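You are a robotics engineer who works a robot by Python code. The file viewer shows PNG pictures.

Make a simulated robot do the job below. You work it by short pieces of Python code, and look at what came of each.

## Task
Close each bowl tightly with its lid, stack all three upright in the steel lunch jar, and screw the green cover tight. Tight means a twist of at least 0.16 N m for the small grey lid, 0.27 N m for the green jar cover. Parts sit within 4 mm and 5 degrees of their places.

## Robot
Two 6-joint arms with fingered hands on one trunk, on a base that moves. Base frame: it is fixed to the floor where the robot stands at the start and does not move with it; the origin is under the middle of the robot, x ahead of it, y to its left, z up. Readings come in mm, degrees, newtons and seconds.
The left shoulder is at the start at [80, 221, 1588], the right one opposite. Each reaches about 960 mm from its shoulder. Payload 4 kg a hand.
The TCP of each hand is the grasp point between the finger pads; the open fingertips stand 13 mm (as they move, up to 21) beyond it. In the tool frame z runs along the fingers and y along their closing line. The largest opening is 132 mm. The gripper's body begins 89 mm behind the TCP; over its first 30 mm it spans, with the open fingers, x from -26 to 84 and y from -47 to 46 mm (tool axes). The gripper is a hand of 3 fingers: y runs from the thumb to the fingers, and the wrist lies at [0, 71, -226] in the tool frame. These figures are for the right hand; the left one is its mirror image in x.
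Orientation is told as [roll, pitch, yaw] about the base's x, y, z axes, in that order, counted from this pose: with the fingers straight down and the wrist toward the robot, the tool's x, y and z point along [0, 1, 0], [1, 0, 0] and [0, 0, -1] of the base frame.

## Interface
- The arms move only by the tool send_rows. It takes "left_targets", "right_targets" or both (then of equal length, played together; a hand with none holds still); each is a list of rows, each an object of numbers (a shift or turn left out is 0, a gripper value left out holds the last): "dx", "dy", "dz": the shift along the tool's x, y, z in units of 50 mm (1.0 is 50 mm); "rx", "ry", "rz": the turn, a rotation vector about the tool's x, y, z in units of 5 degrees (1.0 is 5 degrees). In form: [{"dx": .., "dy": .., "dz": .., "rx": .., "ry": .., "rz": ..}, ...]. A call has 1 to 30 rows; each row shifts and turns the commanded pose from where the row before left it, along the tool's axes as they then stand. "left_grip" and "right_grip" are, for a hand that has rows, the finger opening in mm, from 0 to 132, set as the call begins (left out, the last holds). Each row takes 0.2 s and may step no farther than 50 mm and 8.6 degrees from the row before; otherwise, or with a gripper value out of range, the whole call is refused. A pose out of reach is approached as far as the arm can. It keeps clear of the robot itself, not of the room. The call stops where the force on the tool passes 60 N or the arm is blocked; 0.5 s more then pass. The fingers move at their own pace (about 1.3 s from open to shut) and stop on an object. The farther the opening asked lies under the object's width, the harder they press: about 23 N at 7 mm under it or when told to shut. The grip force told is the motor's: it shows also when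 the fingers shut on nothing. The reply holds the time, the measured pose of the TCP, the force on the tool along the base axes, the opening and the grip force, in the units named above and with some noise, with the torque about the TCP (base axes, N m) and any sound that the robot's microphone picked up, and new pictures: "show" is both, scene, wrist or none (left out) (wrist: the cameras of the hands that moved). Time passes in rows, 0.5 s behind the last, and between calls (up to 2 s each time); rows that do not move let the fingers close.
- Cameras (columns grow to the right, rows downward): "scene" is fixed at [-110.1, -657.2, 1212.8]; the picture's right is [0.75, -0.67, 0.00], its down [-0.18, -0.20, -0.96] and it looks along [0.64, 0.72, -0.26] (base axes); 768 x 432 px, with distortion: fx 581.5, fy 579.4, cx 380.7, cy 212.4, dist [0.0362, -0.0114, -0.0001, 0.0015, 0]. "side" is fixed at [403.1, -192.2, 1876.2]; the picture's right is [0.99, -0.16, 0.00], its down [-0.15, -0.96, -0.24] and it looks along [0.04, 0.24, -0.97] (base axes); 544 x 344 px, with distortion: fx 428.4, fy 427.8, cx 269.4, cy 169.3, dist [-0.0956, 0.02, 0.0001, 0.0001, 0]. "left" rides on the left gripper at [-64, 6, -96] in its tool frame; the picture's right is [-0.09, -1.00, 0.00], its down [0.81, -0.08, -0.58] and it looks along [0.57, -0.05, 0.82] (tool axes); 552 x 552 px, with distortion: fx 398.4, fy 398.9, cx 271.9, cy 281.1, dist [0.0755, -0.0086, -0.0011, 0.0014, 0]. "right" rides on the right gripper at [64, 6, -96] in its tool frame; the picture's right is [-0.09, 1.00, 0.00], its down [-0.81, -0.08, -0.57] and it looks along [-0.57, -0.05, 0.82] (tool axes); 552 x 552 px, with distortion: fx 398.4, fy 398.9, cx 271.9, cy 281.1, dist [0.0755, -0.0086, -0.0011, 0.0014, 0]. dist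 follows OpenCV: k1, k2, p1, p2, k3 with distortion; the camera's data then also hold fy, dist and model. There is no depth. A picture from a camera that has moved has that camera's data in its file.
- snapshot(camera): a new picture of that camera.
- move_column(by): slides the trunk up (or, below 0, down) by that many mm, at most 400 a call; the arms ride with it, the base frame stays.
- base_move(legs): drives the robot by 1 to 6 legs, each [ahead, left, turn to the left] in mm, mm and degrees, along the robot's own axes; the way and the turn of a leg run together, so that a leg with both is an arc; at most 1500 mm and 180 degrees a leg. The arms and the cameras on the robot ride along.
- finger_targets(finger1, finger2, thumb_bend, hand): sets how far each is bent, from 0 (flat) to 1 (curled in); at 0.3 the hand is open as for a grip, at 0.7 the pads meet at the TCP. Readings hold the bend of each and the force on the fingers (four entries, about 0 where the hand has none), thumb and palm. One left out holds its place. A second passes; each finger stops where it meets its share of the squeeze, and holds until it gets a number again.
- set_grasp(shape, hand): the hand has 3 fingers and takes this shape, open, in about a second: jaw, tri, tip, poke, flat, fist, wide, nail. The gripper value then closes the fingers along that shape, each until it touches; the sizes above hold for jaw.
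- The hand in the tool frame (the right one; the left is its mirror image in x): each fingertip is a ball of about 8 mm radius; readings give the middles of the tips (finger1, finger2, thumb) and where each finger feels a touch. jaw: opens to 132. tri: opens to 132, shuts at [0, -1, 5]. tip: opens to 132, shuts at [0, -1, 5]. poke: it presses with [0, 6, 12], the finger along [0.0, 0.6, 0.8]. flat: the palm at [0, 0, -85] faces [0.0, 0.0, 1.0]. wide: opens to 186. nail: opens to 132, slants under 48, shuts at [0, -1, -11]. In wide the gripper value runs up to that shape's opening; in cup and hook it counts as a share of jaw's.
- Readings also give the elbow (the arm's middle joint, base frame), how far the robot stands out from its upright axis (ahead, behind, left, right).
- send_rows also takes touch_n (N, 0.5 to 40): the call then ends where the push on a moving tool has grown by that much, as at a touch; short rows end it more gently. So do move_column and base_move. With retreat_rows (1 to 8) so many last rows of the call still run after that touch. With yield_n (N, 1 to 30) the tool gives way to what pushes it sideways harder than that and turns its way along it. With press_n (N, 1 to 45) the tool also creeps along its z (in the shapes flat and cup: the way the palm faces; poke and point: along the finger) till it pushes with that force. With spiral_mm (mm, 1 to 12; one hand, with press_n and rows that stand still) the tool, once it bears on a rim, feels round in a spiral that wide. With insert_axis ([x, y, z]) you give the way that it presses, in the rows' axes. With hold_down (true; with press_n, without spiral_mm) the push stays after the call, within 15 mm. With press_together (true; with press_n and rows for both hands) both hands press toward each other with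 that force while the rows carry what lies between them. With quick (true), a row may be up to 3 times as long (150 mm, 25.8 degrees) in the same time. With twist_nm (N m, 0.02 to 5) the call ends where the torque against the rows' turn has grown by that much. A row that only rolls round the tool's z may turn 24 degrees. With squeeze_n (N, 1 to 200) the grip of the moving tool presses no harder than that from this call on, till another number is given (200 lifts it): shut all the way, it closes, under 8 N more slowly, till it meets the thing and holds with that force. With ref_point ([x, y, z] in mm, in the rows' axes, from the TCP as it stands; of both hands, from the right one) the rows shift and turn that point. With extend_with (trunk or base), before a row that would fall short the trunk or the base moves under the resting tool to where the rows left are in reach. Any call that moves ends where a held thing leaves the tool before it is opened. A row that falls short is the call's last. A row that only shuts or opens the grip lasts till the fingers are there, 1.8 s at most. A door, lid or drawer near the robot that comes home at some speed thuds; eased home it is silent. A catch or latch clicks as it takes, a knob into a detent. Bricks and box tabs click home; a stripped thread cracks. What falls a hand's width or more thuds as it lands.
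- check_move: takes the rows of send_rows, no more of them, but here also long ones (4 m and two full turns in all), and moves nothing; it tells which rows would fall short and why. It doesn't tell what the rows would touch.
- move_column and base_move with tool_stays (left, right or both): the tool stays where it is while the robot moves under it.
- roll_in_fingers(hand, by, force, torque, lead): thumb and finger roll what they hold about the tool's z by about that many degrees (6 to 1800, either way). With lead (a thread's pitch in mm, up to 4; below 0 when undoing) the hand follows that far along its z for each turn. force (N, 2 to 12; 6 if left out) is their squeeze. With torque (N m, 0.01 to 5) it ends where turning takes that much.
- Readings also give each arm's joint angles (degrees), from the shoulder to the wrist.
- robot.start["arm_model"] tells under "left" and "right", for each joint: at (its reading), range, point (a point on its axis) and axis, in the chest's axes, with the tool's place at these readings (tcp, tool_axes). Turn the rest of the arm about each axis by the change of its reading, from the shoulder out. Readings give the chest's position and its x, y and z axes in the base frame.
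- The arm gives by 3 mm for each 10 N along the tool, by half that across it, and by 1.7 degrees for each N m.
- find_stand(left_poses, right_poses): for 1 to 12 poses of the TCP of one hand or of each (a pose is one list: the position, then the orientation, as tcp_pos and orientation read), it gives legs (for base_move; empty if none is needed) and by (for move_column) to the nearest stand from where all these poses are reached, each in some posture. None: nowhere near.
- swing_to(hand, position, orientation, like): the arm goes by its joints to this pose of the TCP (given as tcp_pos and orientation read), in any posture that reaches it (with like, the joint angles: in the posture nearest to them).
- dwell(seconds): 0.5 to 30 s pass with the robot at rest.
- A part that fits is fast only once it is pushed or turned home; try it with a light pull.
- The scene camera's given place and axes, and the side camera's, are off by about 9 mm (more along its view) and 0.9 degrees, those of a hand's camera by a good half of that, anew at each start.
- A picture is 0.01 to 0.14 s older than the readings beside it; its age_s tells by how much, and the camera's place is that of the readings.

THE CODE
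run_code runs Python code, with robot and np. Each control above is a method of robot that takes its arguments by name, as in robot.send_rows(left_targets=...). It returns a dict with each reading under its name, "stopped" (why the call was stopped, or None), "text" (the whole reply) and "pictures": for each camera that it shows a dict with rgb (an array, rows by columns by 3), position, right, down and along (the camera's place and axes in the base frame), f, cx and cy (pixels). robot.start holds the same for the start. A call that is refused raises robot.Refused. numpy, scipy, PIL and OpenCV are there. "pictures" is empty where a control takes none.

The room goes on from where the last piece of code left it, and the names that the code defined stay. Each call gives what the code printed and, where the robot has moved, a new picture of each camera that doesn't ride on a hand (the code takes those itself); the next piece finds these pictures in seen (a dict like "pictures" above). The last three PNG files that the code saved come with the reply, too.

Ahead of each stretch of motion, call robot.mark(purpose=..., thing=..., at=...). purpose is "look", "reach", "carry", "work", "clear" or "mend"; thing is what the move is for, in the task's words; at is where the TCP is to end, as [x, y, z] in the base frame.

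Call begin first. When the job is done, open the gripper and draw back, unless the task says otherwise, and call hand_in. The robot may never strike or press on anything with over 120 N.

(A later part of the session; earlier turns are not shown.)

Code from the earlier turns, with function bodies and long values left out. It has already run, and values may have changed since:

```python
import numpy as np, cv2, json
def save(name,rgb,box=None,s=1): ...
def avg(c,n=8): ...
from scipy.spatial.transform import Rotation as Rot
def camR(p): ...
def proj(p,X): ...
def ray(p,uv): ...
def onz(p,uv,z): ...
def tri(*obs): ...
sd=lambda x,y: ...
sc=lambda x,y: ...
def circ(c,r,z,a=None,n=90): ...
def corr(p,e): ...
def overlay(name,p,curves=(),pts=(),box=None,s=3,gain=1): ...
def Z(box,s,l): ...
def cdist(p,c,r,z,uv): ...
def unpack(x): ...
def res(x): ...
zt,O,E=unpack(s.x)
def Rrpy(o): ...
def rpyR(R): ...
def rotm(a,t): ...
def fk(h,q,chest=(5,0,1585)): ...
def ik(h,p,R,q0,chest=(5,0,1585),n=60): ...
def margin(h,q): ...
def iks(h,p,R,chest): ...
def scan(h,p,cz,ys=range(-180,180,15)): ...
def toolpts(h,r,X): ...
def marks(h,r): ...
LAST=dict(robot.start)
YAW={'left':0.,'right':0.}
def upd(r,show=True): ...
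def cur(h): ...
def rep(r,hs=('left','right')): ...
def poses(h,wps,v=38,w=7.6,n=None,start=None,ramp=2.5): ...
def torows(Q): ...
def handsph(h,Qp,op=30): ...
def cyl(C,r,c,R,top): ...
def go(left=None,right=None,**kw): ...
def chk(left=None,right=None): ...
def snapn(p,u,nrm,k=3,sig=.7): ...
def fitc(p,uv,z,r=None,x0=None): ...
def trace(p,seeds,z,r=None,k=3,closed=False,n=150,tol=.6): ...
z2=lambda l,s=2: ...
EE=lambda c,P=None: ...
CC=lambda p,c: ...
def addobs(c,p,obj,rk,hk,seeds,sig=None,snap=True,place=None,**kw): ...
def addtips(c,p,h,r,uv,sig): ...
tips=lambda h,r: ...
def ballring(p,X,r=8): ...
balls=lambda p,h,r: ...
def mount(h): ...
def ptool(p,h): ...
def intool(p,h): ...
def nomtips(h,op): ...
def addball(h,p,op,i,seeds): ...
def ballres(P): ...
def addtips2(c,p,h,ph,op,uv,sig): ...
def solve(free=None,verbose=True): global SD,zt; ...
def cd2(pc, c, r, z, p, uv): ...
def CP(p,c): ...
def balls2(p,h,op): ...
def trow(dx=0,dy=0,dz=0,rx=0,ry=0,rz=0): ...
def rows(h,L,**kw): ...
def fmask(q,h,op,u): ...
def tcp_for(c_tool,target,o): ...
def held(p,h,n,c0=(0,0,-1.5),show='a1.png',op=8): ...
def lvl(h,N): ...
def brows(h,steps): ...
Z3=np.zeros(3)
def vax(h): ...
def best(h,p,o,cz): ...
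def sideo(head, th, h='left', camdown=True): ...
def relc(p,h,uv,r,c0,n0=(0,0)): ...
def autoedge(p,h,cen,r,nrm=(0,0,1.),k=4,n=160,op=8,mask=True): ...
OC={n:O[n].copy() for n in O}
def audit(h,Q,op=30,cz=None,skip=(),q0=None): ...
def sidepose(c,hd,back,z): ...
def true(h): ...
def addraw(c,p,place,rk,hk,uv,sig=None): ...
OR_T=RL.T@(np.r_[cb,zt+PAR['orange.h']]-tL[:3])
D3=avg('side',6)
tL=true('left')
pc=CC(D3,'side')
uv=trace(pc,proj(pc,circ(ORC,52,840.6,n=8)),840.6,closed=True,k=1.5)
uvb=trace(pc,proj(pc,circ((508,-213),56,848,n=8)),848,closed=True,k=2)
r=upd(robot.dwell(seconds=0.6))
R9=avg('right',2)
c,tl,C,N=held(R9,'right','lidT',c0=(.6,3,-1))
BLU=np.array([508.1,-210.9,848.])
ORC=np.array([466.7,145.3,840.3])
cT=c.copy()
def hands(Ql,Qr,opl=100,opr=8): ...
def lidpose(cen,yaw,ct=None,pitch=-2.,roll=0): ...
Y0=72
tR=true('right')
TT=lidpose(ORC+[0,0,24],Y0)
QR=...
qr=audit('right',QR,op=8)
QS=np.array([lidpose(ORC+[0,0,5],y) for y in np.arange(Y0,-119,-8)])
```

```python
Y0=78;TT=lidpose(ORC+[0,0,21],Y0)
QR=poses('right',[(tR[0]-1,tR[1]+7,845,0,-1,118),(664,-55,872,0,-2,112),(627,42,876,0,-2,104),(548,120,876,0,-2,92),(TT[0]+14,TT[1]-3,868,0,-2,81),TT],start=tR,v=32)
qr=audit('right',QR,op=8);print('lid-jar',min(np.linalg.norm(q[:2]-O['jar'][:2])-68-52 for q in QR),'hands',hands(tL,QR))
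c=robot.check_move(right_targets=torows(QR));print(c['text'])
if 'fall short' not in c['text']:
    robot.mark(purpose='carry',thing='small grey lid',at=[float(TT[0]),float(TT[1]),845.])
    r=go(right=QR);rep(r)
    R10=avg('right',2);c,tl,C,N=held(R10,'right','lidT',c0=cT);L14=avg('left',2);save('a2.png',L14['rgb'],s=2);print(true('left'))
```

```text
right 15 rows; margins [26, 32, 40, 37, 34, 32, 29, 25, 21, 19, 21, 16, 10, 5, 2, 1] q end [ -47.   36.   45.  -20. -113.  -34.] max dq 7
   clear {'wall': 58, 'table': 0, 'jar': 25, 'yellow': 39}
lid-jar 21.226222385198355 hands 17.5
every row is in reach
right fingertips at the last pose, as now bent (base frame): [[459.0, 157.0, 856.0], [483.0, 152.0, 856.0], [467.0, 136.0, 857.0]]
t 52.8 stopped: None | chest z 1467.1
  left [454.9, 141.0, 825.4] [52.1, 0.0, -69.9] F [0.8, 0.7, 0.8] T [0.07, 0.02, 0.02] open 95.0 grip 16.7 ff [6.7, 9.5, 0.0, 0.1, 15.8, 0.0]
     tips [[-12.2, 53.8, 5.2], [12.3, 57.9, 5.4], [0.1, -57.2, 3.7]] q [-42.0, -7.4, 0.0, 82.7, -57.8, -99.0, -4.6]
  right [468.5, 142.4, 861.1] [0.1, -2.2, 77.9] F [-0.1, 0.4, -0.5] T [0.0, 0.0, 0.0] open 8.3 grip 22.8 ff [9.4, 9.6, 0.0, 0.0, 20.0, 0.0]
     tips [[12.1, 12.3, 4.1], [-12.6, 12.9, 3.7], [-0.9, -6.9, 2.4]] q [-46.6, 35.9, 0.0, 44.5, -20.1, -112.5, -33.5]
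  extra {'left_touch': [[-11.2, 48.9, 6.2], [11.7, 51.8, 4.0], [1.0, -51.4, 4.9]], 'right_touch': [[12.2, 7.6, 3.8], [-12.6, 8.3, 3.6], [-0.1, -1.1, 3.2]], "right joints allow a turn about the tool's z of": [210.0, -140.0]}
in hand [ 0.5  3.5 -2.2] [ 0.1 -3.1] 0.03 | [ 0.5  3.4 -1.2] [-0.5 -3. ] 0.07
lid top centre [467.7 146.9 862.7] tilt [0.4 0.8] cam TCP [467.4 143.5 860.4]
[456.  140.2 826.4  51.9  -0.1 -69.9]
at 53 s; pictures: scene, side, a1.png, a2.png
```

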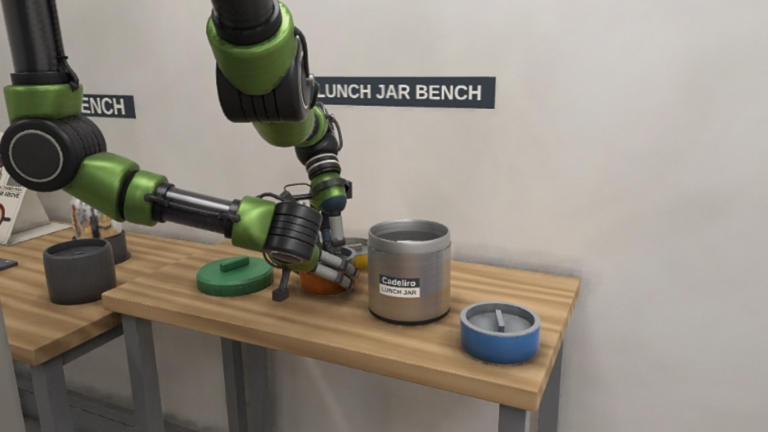

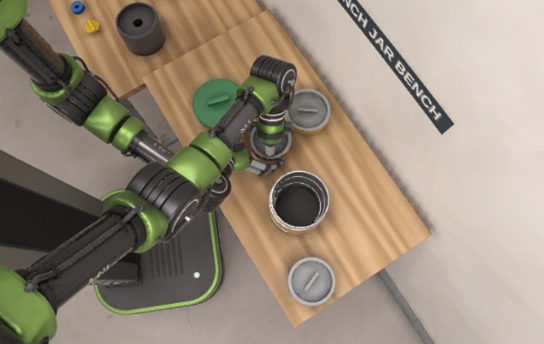

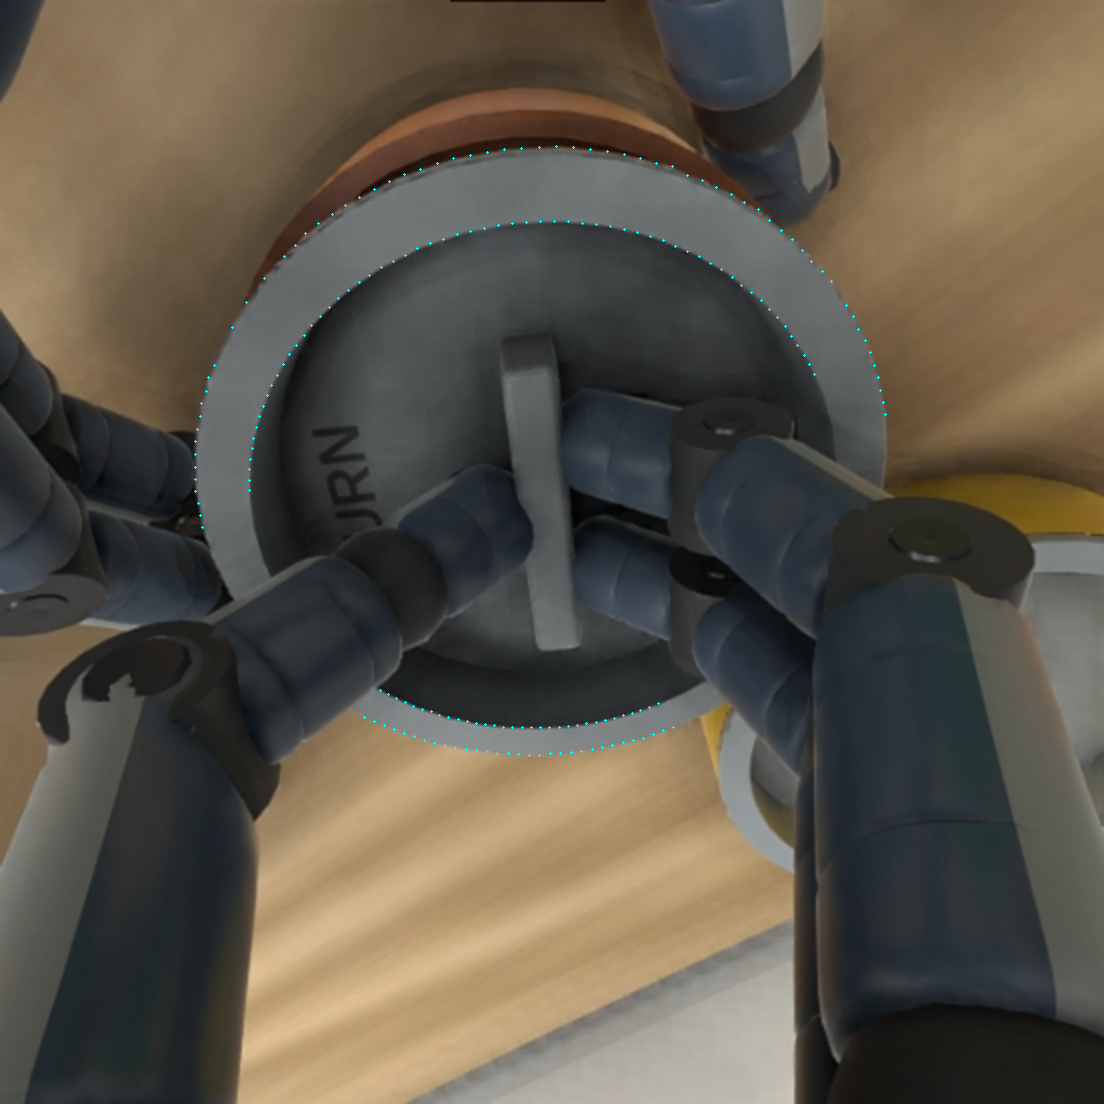

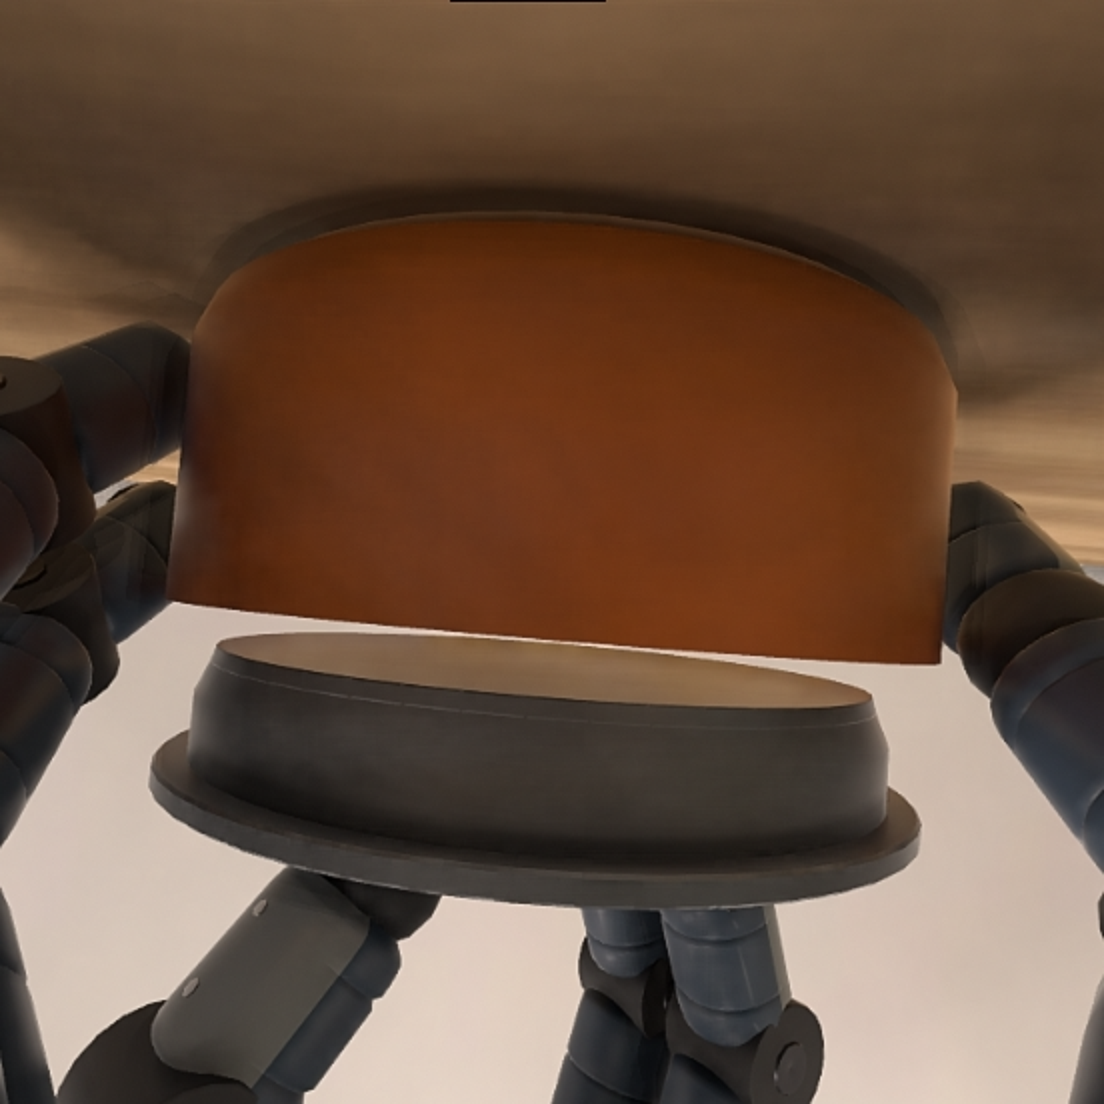

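```python
np.set_printoptions(precision=2)
pc=CC(R10,'right');zr=840.5
uv=trace(pc,z2([(262,268),(340,180),(430,124),(520,110),(610,119),(680,146)]),zr,r=52.06,k=3);xb=fitc(pc,uv,zr,52.06);print('orange by right cam',xb,'lid',C)
overlay('a1.png',pc,[circ(xb,48.8,zr)],[uv],box=(100,20,450,200),s=4)
pl=CC(L14,'left')
def sil(pc,a,b,r):
    d=ray(pc,z2([a,b]))[:,:2];d/=np.linalg.norm(d,axis=1)[:,None];m=d.sum(0)/np.linalg.norm(d.sum(0));return pc['position'][:2]+m*r/np.sin(np.arccos(d[0]@m))
bo=sil(pl,(169,590),(941,655),52.06);li=sil(pl,(149.5,775),(920.5,835),52.1);print('left cam: bowl',bo,'lid',li,'lid-bowl',li-bo,'right cam: lid-bowl',C[:2]-xb[:2])
```

```text
orange by right cam [465.44 146.33  52.06] lid [467.65 146.93 862.72]
left cam: bowl [466.93 145.35] lid [468.89 145.68] lid-bowl [1.96 0.33] right cam: lid-bowl [2.21 0.59]
at 53 s; pictures: a1.png
```

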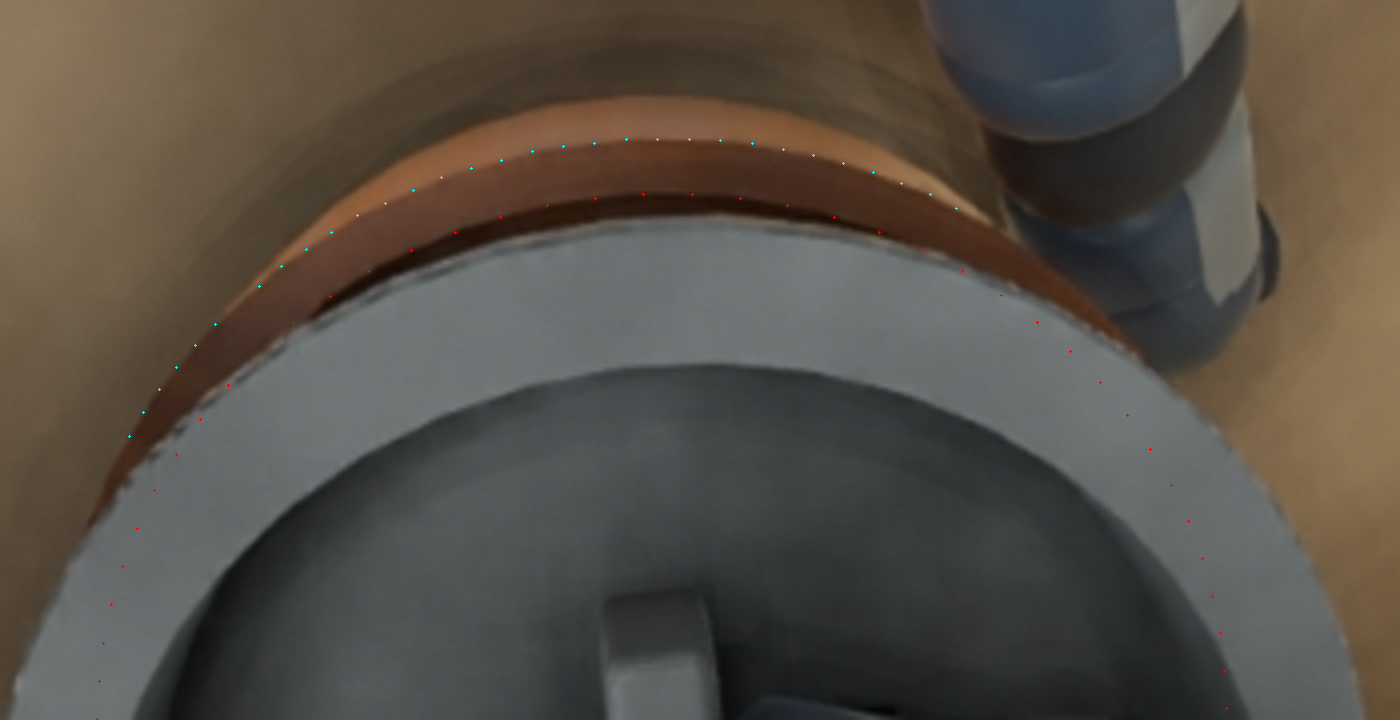

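```python
rv=lvl('right',N)*.6;d=np.array([-1.9,-.4]);print(rv)
r=rows('right',brows('right',[((*(d/2),-2),rv/2)]*2+[((0,0,-3),Z3)]*3+[((0,0,-2),Z3)]*5),touch_n=3)
R11=avg('right',2);c,tl,C,N=held(R11,'right','lidT',c0=cT);L15=avg('left',2);save('a2.png',L15['rgb'],s=2)
```

```text
[-0.53 -0.1  -0.  ]
t 55.0 stopped: stopped in row 9 (right hand): the force on the tool changed by as much as was asked; the commanded pose now lies on the row's line, as far along as the tool got | chest z 1467.1
  right [467.4, 142.7, 843.9] [0.0, -2.6, 77.9] F [-1.2, -0.4, -0.5] T [-0.01, 0.0, 0.03] open 8.4 grip 22.3 ff [9.4, 9.8, 0.1, 0.0, 22.7, 0.1]
     tips [[12.1, 12.3, 4.1], [-12.6, 12.9, 3.7], [-0.9, -6.9, 2.4]] q [-46.7, 36.5, 0.0, 40.6, -19.5, -109.1, -32.2]
  extra {'left_touch': [[-11.0, 48.9, 6.2], [10.7, 52.4, 3.6], [0.8, -50.2, 4.5]], 'right_touch': [[11.4, 6.9, 3.9], [-11.5, 6.8, 4.1], [-0.2, -0.9, 4.0]], "right joints allow a turn about the tool's z of": [210.0, -140.0], 'stopped in row 9 (right hand)': "the force on the tool changed by as much as was asked; the commanded pose now lies on the row's line, as far along as the tool got"}
in hand [ 0.49  3.3  -2.03] [-0.3  -2.81] 0.03 | [ 0.86  3.28 -1.  ] [-1.31 -2.85] 0.06
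lid top centre [465.56 145.7  845.96] tilt [-0.22  0.27] cam TCP [465.35 142.47 843.79]
at 55 s; pictures: scene, side, a1.png, a2.png
```

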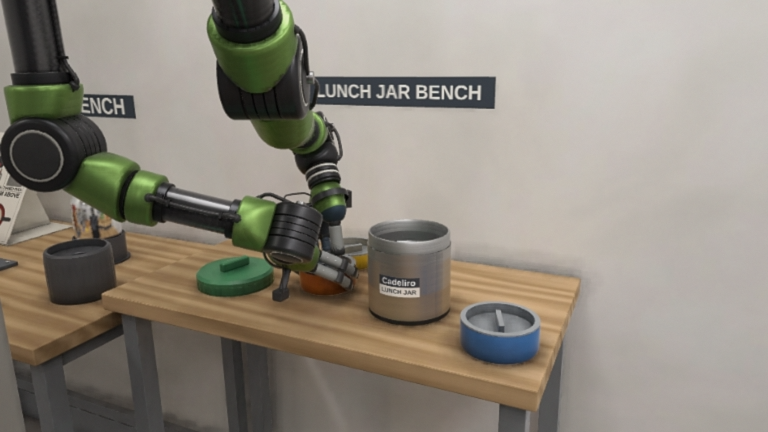

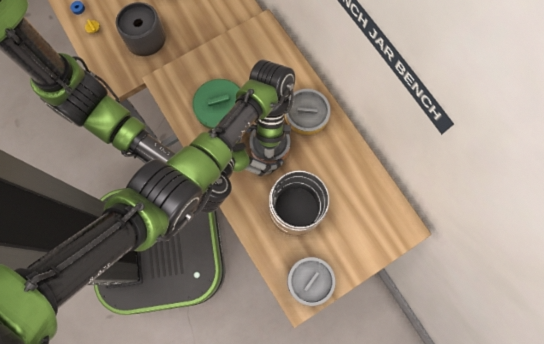

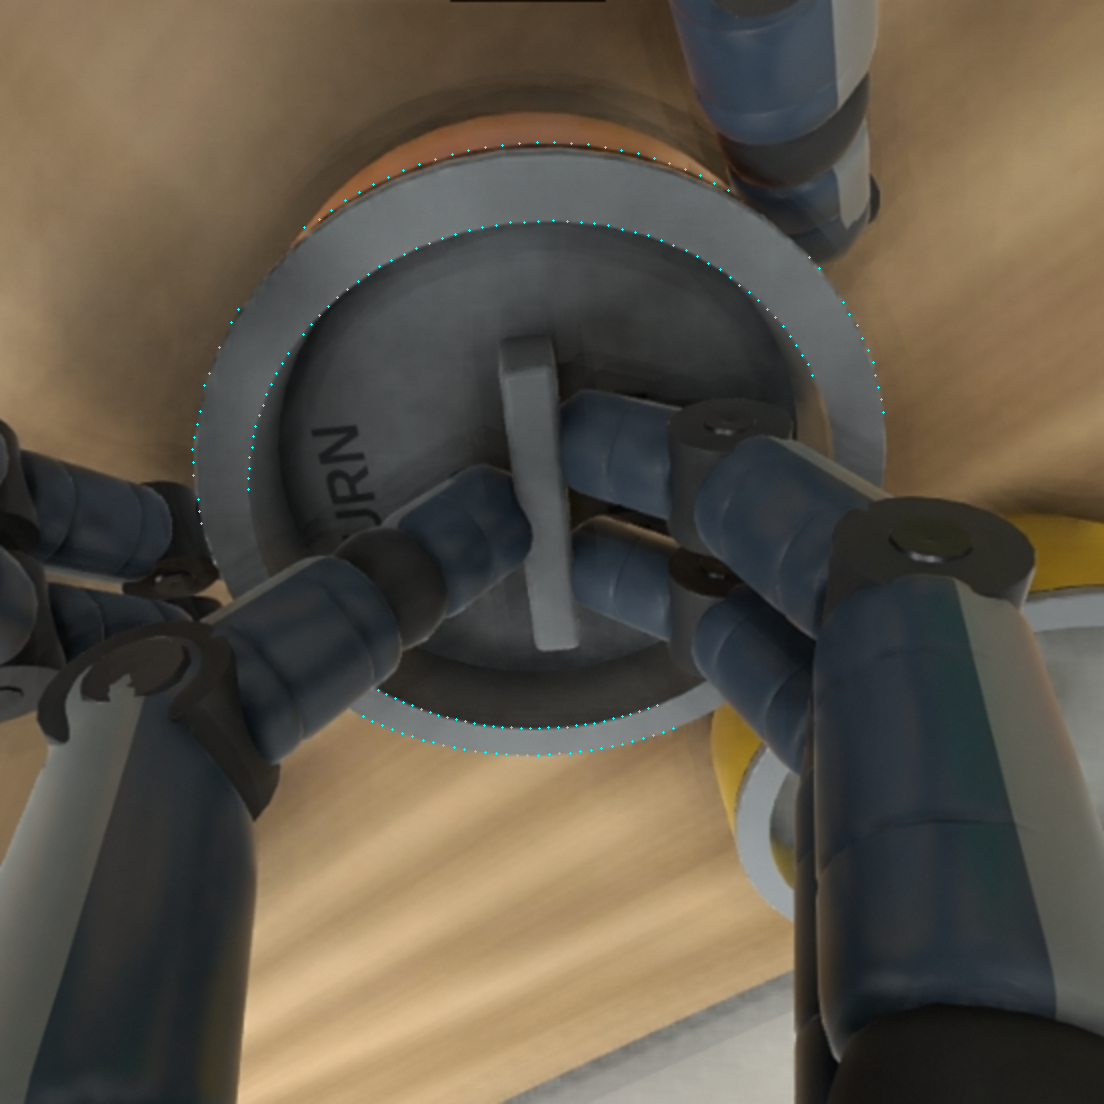

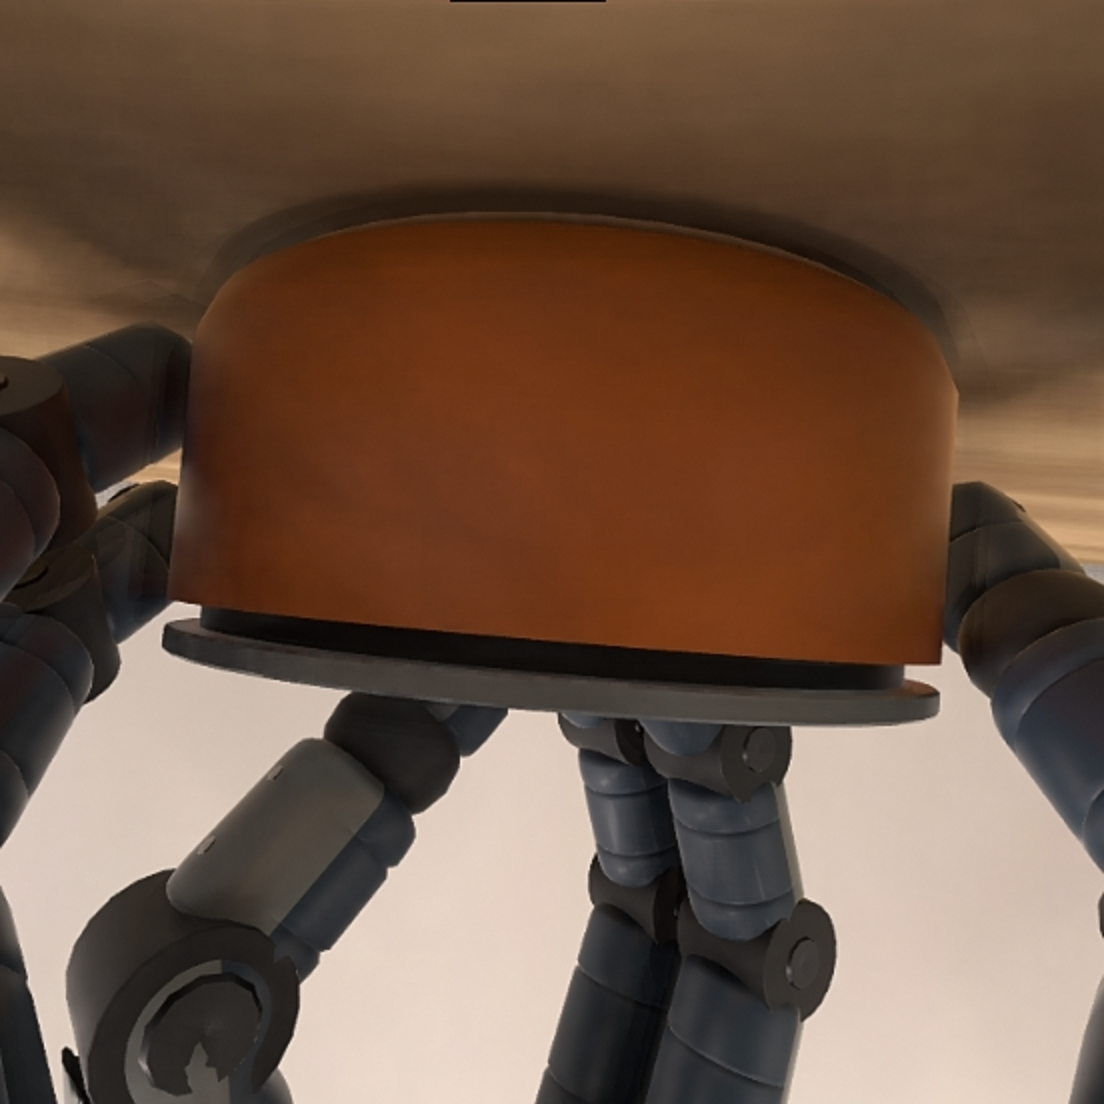

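```python
def screwrows(h,c_tool,total,step=8.,axis=None,lead=0.):
    R=Rrpy(LAST[h+'_orientation']);n=R.T@[0,0,-1.] if axis is None else np.array(axis,float)/np.linalg.norm(axis)
    k=int(np.ceil(abs(total)/step));a=total/k;Q=Rot.from_rotvec(np.radians(a)*n).as_matrix();c=np.array(c_tool,float);d=c-Q@c+n*lead*a/360
    return [trow(*[float(x) for x in d],*[float(x) for x in a*n])]*k
L=screwrows('right',c,193)
print(robot.check_move(right_targets=L)['text'])
robot.mark(purpose='work',thing='small grey lid on the orange bowl',at=[467,148,843])
r=rows('right',L,press_n=4,insert_axis=vax('right'),twist_nm=0.2);rep(r,['left'])
R12=avg('right',2);c,tl,C,N=held(R12,'right','lidT',c0=cT);L16=avg('left',2);save('a2.png',L16['rgb'],s=2)
```

```text
every row is in reach
right fingertips at the last pose, as now bent (base frame): [[473.0, 130.0, 840.0], [451.0, 141.0, 840.0], [470.0, 153.0, 842.0]]
t 60.6 stopped: None | chest z 1464.8
  right [468.2, 148.3, 841.4] [0.1, -2.2, -115.2] F [1.0, 0.0, 4.5] T [0.03, 0.02, 0.02] open 8.4 grip 22.6 ff [9.2, 10.8, 0.1, 0.0, 24.8, 0.0]
     tips [[12.0, 12.3, 4.0], [-11.8, 12.9, 4.2], [-0.3, -6.6, 2.1]] q [-41.0, 15.3, 0.0, 73.9, 17.4, -55.1, 150.6]
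  extra {'left_touch': [[-10.9, 48.6, 6.4], [11.4, 52.6, 4.0], [0.0, -51.1, 4.8]], 'right_touch': [[10.6, 7.2, 4.1], [-12.3, 6.6, 3.8], [0.6, -2.0, 5.6]], "right joints allow a turn about the tool's z of": [10.0, -120.0]}
t 60.6 stopped: None | chest z 1464.8
  left [454.9, 140.6, 825.2] [52.1, 0.0, -70.0] F [1.0, -0.4, 0.4] T [0.04, 0.08, -0.04] open 94.9 grip 16.5 ff [6.4, 9.6, 0.1, 0.0, 14.8, 0.0]
     tips [[-12.2, 53.8, 5.2], [12.3, 57.9, 5.4], [0.1, -57.2, 3.7]] q [-41.9, -7.4, 0.0, 82.6, -57.8, -98.8, -4.7]
  extra {'left_touch': [[-10.9, 48.6, 6.4], [11.4, 52.6, 4.0], [0.0, -51.1, 4.8]], 'right_touch': [[10.6, 7.2, 4.1], [-12.3, 6.6, 3.8], [0.6, -2.0, 5.6]], "right joints allow a turn about the tool's z of": [10.0, -120.0]}
in hand [ 0.44  3.   -1.86] [-0.37 -2.4 ] 0.04 | [ 0.37  3.11 -1.05] [-0.69 -2.46] 0.05
lid top centre [464.95 146.39 845.06] tilt [ 0.25 -0.24] cam TCP [465.8  149.23 843.09]
at 61 s; pictures: scene, side, a1.png, a2.png
```

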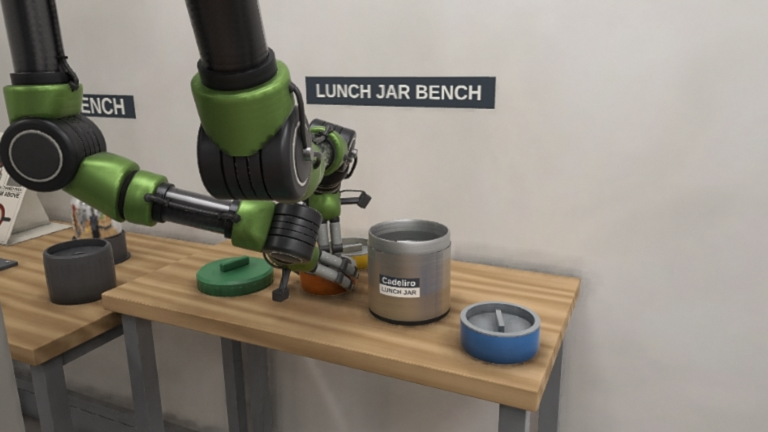

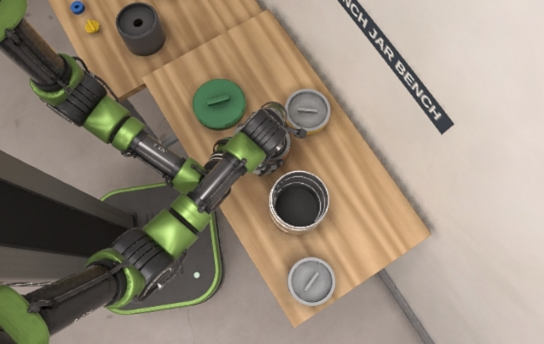

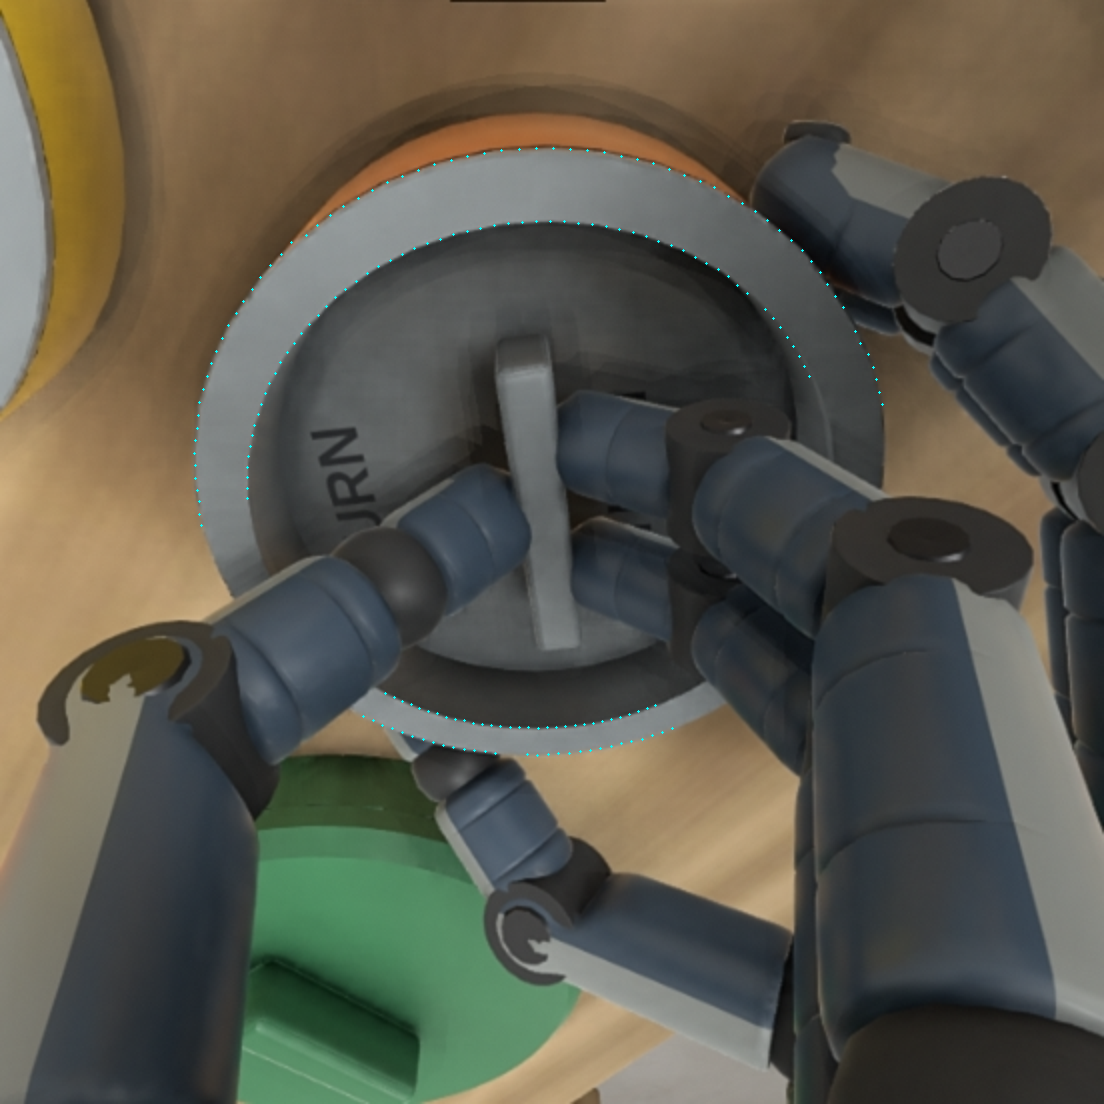

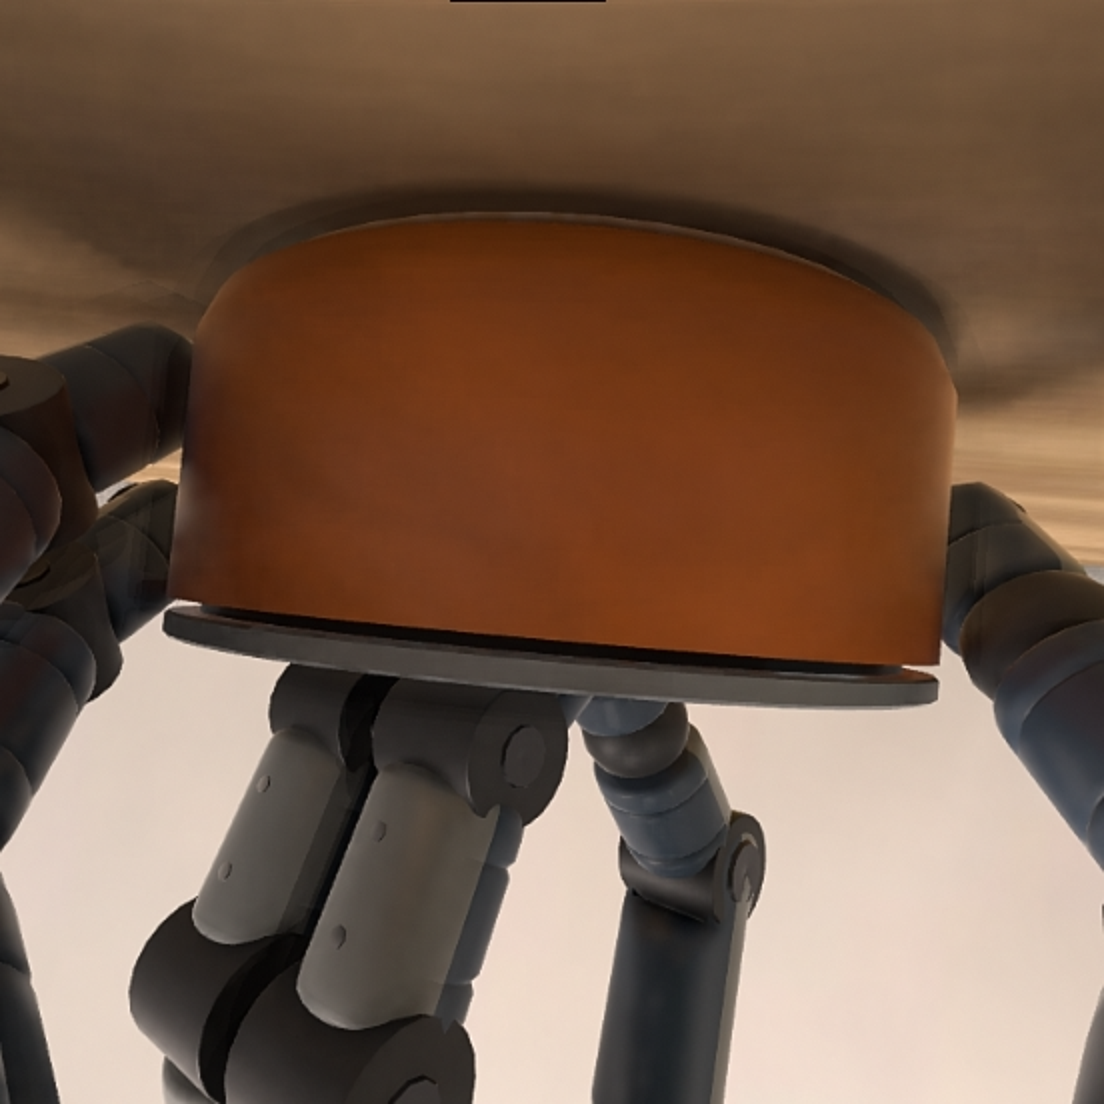

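```python
tR=true('right');print(tR,C)
A=onz(CC(R12,'right'),z2([(498,373),(551,369),(539,648),(579,646)]),C[2]);d=A[:2].mean(0)-A[2:].mean(0);yb=np.degrees(np.arctan2(d[1],d[0]))-90;print('bar yaw',yb)
s0=tR.copy();s0[2]-=2
cen=np.array([465.6,146.0]);zb=C[2];Y1=yb+180
P_=lambda z,y,pt=-.7:np.r_[lidpose((*cen,z),y,ct=(0,-.5,0),pitch=pt)]
QR=poses('right',[(s0[0],s0[1]-1,zb+17,0,-2,-111),P_(zb+20,-90),P_(zb+19,0,0),P_(zb+17,Y1-6,0),P_(zb+8,Y1,-.5),P_(zb+.5,Y1)],start=s0,v=9,w=8.4,ramp=1.6)
qr=audit('right',QR,op=22);print(hands(tL,QR,opr=22));print(QR[:,[2,5]].T.round(0))
QS=np.array([P_(zb-1,y) for y in np.arange(Y1,-126,-8)]);audit('right',QS,op=8,q0=qr);print(hands(tL,QS))
print(robot.check_move(right_targets=torows(QR))['text'] if len(QR)<=31 else len(QR))
```

```text
[465.8  149.23 843.09   0.04  -2.29 244.74] [464.95 146.39 845.06]
bar yaw -114.70801015805992
right 66 rows; margins [20, 13, 2, -9, -21, -32, -43, -53, -62, -71, -79, -87, -94, -101, -109, -116, -123, -130, -138, -146, -153, -161, -169, -176, -184, -192, -199, -207, -215, -223, -231, -238, -246, -253, -261, -268, -275, -282, -290, -298, -306, -315, -324, -334, -327, -317, -308, -300, -293, -285, -278, -271, -264, -256, -249, -242, -234, -226, -218, -210, -202, -194, -186, -178, -170, -167, -168] q end [ -46.   42.   31.  -13. -111.  340.] max dq 11
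   clear {'table': 23, 'jar': 26, 'yellow': 38}
-10.1
[[ 841.  841.  841.  841.  841.  841.  841.  841.  841.  841.  841.  841.  841.  841.  842.  842.  842.  842.  842.  842.  842.  842.  842.  843.  843.  843.  843.
   843.  844.  844.  844.  844.  845.  845.  846.  846.  847.  847.  848.  849.  850.  852.  854.  860.  864.  865.  865.  865.  865.  865.  865.  865.  865.  865.
   864.  864.  864.  864.  864.  864.  864.  863.  863.  863.  860.  851.  846.]
 [ 245.  240.  231.  223.  214.  206.  198.  189.  181.  173.  164.  156.  148.  139.  131.  123.  114.  106.   98.   89.   81.   72.   64.   56.   47.   39.   31.
    22.   14.    6.   -3.  -11.  -19.  -28.  -36.  -44.  -53.  -61.  -70.  -78.  -86.  -95. -103. -111. -105.  -97.  -88.  -80.  -72.  -63.  -55.  -47.  -38.  -30.
   -22.  -13.   -5.    4.   12.   20.   29.   37.   45.   54.   62.   65.   65.]]
right 23 rows; margins [-168, -175, -182, -189, -197, -204, -211, -219, -226, -234, -241, -248, -255, -262, -269, -276, -282, -290, -297, -305, -313, -322, -332, -342] q end [-41.  13.  77.  16. -54. 515.] max dq 10
   clear {'table': 27, 'jar': 52, 'yellow': 45}
15.7
67
at 61 s; pictures: none, as the robot has not moved
```

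```python
YAW['right']=-115.2;tR=true('right');s0=tR.copy();s0[2]-=2
QR=poses('right',[(s0[0],s0[1]-1,zb+16,0,-2,-113),P_(zb+20,-90),P_(zb+19,0,0),P_(zb+17,Y1-5,0),P_(zb+8,Y1,-.5),P_(zb+.5,Y1)],start=s0,v=10,w=8.4,ramp=1.6)
qr=audit('right',QR,op=22);print(hands(tL,QR,opr=22));print(QR[:,[2,5]].T.round(0))
QS=np.array([P_(zb-1,y) for y in np.arange(Y1,-126,-8)]);audit('right',QS,op=8,q0=qr);print(hands(tL,QS))
c_=robot.check_move(right_targets=torows(QR))['text'];print(c_)
if 'fall short' not in c_:
    robot.mark(purpose='reach',thing='small grey lid (new grip)',at=[float(x) for x in QR[-1][:3]])
    r=go(right=QR,right_grip=22);rep(r,['right'])
    R13=avg('right',2);c,tl,C,N=held(R13,'right','lidT',c0=(0,0,0),op=22)
```

```text
right 26 rows; margins [20, 20, 21, 28, 37, 46, 42, 37, 33, 28, 24, 19, 15, 12, 9, 6, 3, 1, 0, 0, 0, -1, -1, 0, 0, 2, 4] q end [ -46.   42.   31.  -13. -111.  -20.] max dq 9
   clear {'table': 23, 'jar': 59, 'yellow': 44}
12.0
[[ 841.  847.  857.  863.  864.  865.  865.  865.  865.  865.  865.  865.  865.  865.  864.  864.  864.  864.  864.  864.  864.  863.  863.  863.  861.  852.  846.]
 [-115. -115. -114. -109. -100.  -92.  -84.  -76.  -68.  -60.  -52.  -44.  -36.  -28.  -19.  -11.   -3.    5.   13.   21.   29.   37.   45.   54.   62.   65.   65.]]
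right 23 rows; margins [4, 4, 4, 4, 4, 4, 5, 5, 7, 8, 11, 13, 17, 20, 24, 28, 33, 37, 42, 46, 46, 37, 27, 17] q end [-41.  13.  77.  16. -54. 155.] max dq 10
   clear {'table': 27, 'jar': 52, 'yellow': 45}
15.7
every row is in reach
right fingertips at the last pose, as now bent (base frame): [[462.0, 161.0, 841.0], [484.0, 151.0, 841.0], [465.0, 139.0, 843.0]]
t 66.9 stopped: None | chest z 1466.0
  right [470.0, 143.7, 844.1] [-0.1, -0.2, 65.5] F [0.9, 0.3, -0.4] T [0.0, 0.01, 0.01] open 22.1 grip 0.0 ff [0.0, 0.1, 0.1, 0.0, 0.0, 0.0]
     tips [[11.9, 18.5, 4.6], [-12.1, 20.0, 5.0], [0.1, -20.3, 4.8]] q [-45.9, 43.8, 0.0, 26.7, -13.1, -108.1, -19.5]
  extra {'left_touch': [[-10.5, 49.4, 6.3], [10.2, 51.7, 3.8], [0.8, -51.0, 4.2]], "right joints allow a turn about the tool's z of": [190.0, -150.0]}
in hand [ 2.33 -0.27 -0.47] [-0.29 -0.35] 0.03 | [ 1.78 -0.12  0.02] [ 0.3  -0.49] 0.06
lid top centre [465.62 145.51 844.52] tilt [-0.08  0.23] cam TCP [467.85 144.79 844.05]
at 67 s; pictures: scene, side, a1.png
```

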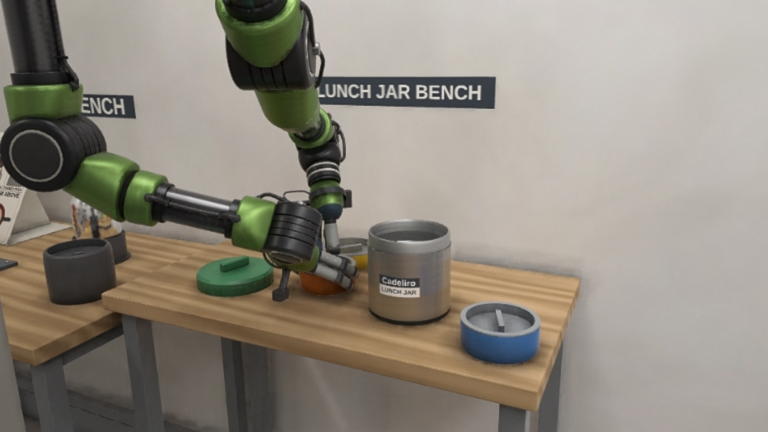

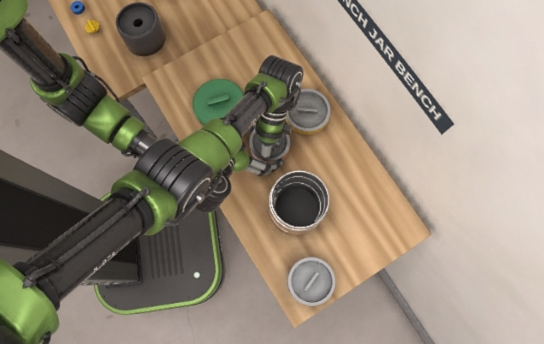

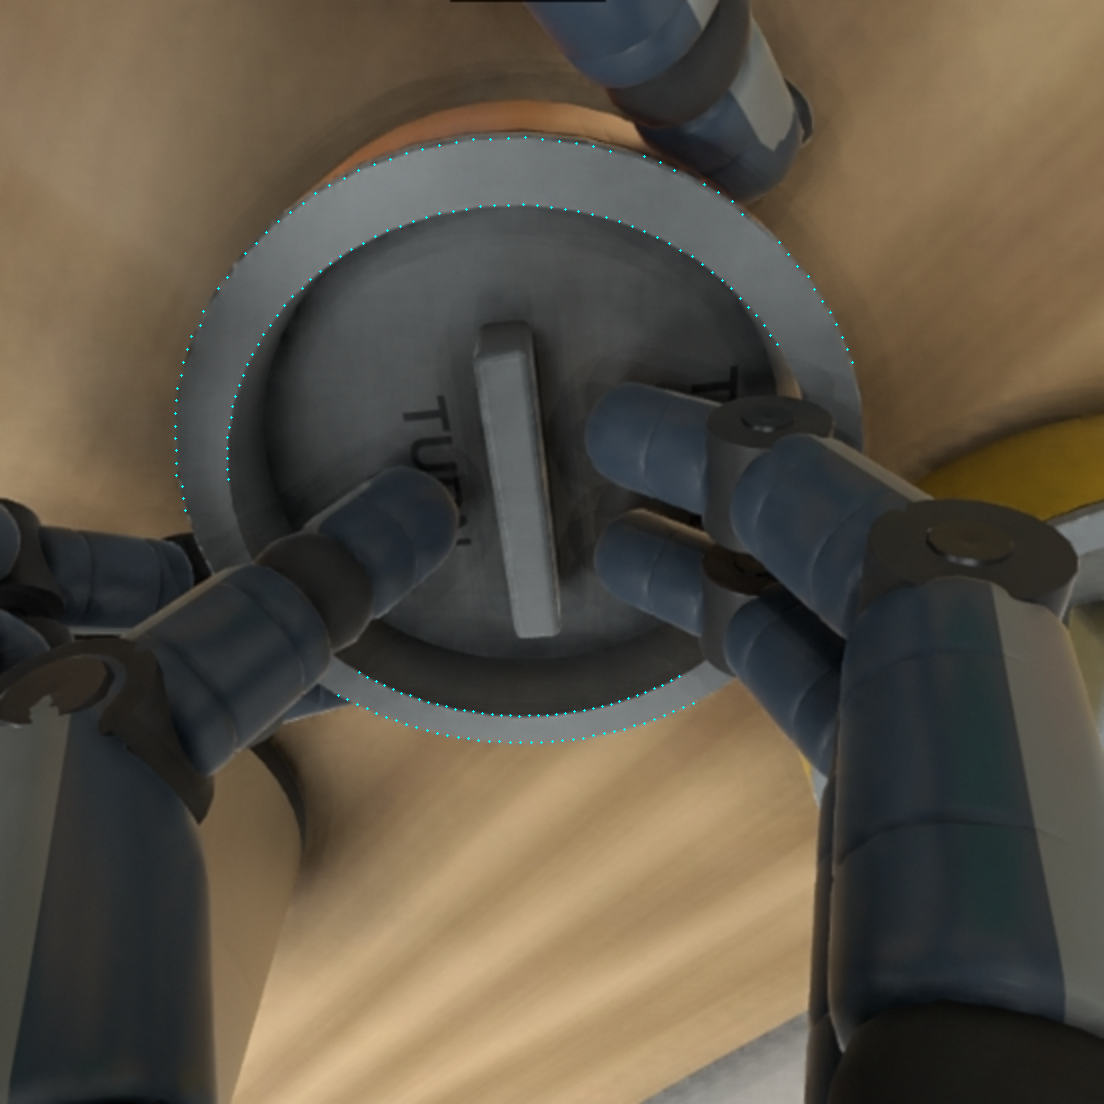

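```python
def rows(h,L,**kw):
    r=upd(robot.send_rows(**{h+'_targets':L},**kw));rep(r,[h])
    YAW[h]-=sum(x.get('rz',0) for x in L)*5*(0.5 if r['stopped'] else 1);YAW[h]=cur(h)[5];return r
robot.mark(purpose='work',thing='small grey lid on the orange bowl',at=[467,146,842])
r=rows('right',[trow(),trow()],right_grip=0)
R14=avg('right',1);c,tl,C,N=held(R14,'right','lidT',c0=(2,0,-1),show=None)
L=screwrows('right',c,88)+screwrows('right',c,76,step=4)
c_=robot.check_move(right_targets=L)['text'];print(c_)
if 'fall short' not in c_ and sum(r['right_finger forces'])>30:
    r=rows('right',L,press_n=3,insert_axis=vax('right'),twist_nm=0.2);rep(r,['left'])
    R15=avg('right',2);c,tl,C,N=held(R15,'right','lidT',c0=c);L17=avg('left',2);save('a2.png',L17['rgb'],s=2)
```

```text
t 69.3 stopped: None | chest z 1466.0
  right [468.4, 144.8, 846.0] [0.0, -0.3, 65.6] F [1.2, -0.1, 0.2] T [0.06, -0.03, -0.02] open 4.9 grip 22.7 ff [10.6, 11.2, 0.0, 0.0, 20.6, 0.0]
     tips [[12.0, 8.9, 4.6], [-12.3, 8.6, 4.6], [-0.2, -10.3, 3.0]] q [-45.8, 43.1, 0.0, 28.3, -13.2, -108.7, -19.7]
  extra {'left_mean force': [-0.43, -0.23, 0.94], 'left_touch': [[-11.3, 49.3, 5.5], [11.2, 53.0, 4.0], [0.6, -50.1, 5.3]], 'right_mean force': [0.24, 0.5, 0.08], 'right_touch': [[10.4, 4.8, 5.7], [-11.8, 4.6, 4.7], [1.2, -3.4, 2.6]], "right joints allow a turn about the tool's z of": [190.0, -150.0]}
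in hand [ 2.54 -0.5  -0.86] [-0.61 -0.61] 0.03 | [ 2.02 -0.41 -0.59] [ 0.23 -0.56] 0.07
lid top centre [464.84 145.22 846.41] tilt [-0.42  0.51] cam TCP [467.36 144.62 845.55]
every row is in reach
right fingertips at the last pose, as now bent (base frame): [[473.0, 136.0, 840.0], [449.0, 139.0, 840.0], [464.0, 156.0, 842.0]]
t 76.7 stopped: stopped in row 30 (right hand): the torque grew by the amount asked; the commanded pose is now the measured one | chest z 1466.2
  right [463.7, 144.5, 843.7] [-0.3, -0.3, -96.9] F [1.8, -0.1, 0.9] T [-0.05, 0.02, 0.13] open 4.1 grip 22.7 ff [9.6, 15.7, 0.0, 0.0, 22.8, 0.1]
     tips [[12.2, 7.1, 3.9], [-12.3, 8.6, 4.6], [-0.2, -10.3, 3.0]] q [-38.4, 15.3, 0.0, 73.6, 30.7, -62.1, 127.4]
  extra {'left_touch': [[-10.8, 48.3, 6.1], [11.7, 51.7, 4.4], [1.3, -50.7, 4.7]], 'right_touch': [[11.0, 1.3, 3.8], [-12.3, 5.2, 6.5], [1.5, -4.9, 2.8]], "right joints allow a turn about the tool's z of": [30.0, -310.0], 'stopped in row 30 (right hand)': 'the torque grew by the amount asked; the commanded pose is now the measured one'}
t 76.7 stopped: stopped in row 30 (right hand): the torque grew by the amount asked; the commanded pose is now the measured one | chest z 1466.2
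  left [453.4, 141.7, 826.5] [51.9, 0.1, -70.4] F [-1.2, 0.4, 0.0] T [0.0, 0.05, -0.09] open 94.7 grip 14.8 ff [6.4, 8.4, 0.0, 0.1, 15.5, 0.1]
     tips [[-11.8, 54.1, 5.2], [12.3, 57.9, 5.4], [0.1, -57.2, 3.7]] q [-42.0, -7.7, 0.0, 83.1, -57.9, -98.6, -5.1]
  extra {'left_touch': [[-10.8, 48.3, 6.1], [11.7, 51.7, 4.4], [1.3, -50.7, 4.7]], 'right_touch': [[11.0, 1.3, 3.8], [-12.3, 5.2, 6.5], [1.5, -4.9, 2.8]], "right joints allow a turn about the tool's z of": [30.0, -310.0], 'stopped in row 30 (right hand)': 'the torque grew by the amount asked; the commanded pose is now the measured one'}
in hand [ 2.55 -1.3  -0.94] [ 0.4  -0.55] 0.03 | [ 2.42 -1.22 -0.08] [ 0.12 -0.79] 0.07
lid top centre [465.01 146.28 844.31] tilt [-0.22 -0.19] cam TCP [462.32 145.31 843.39]
at 77 s; pictures: scene, side, a1.png, a2.png
```

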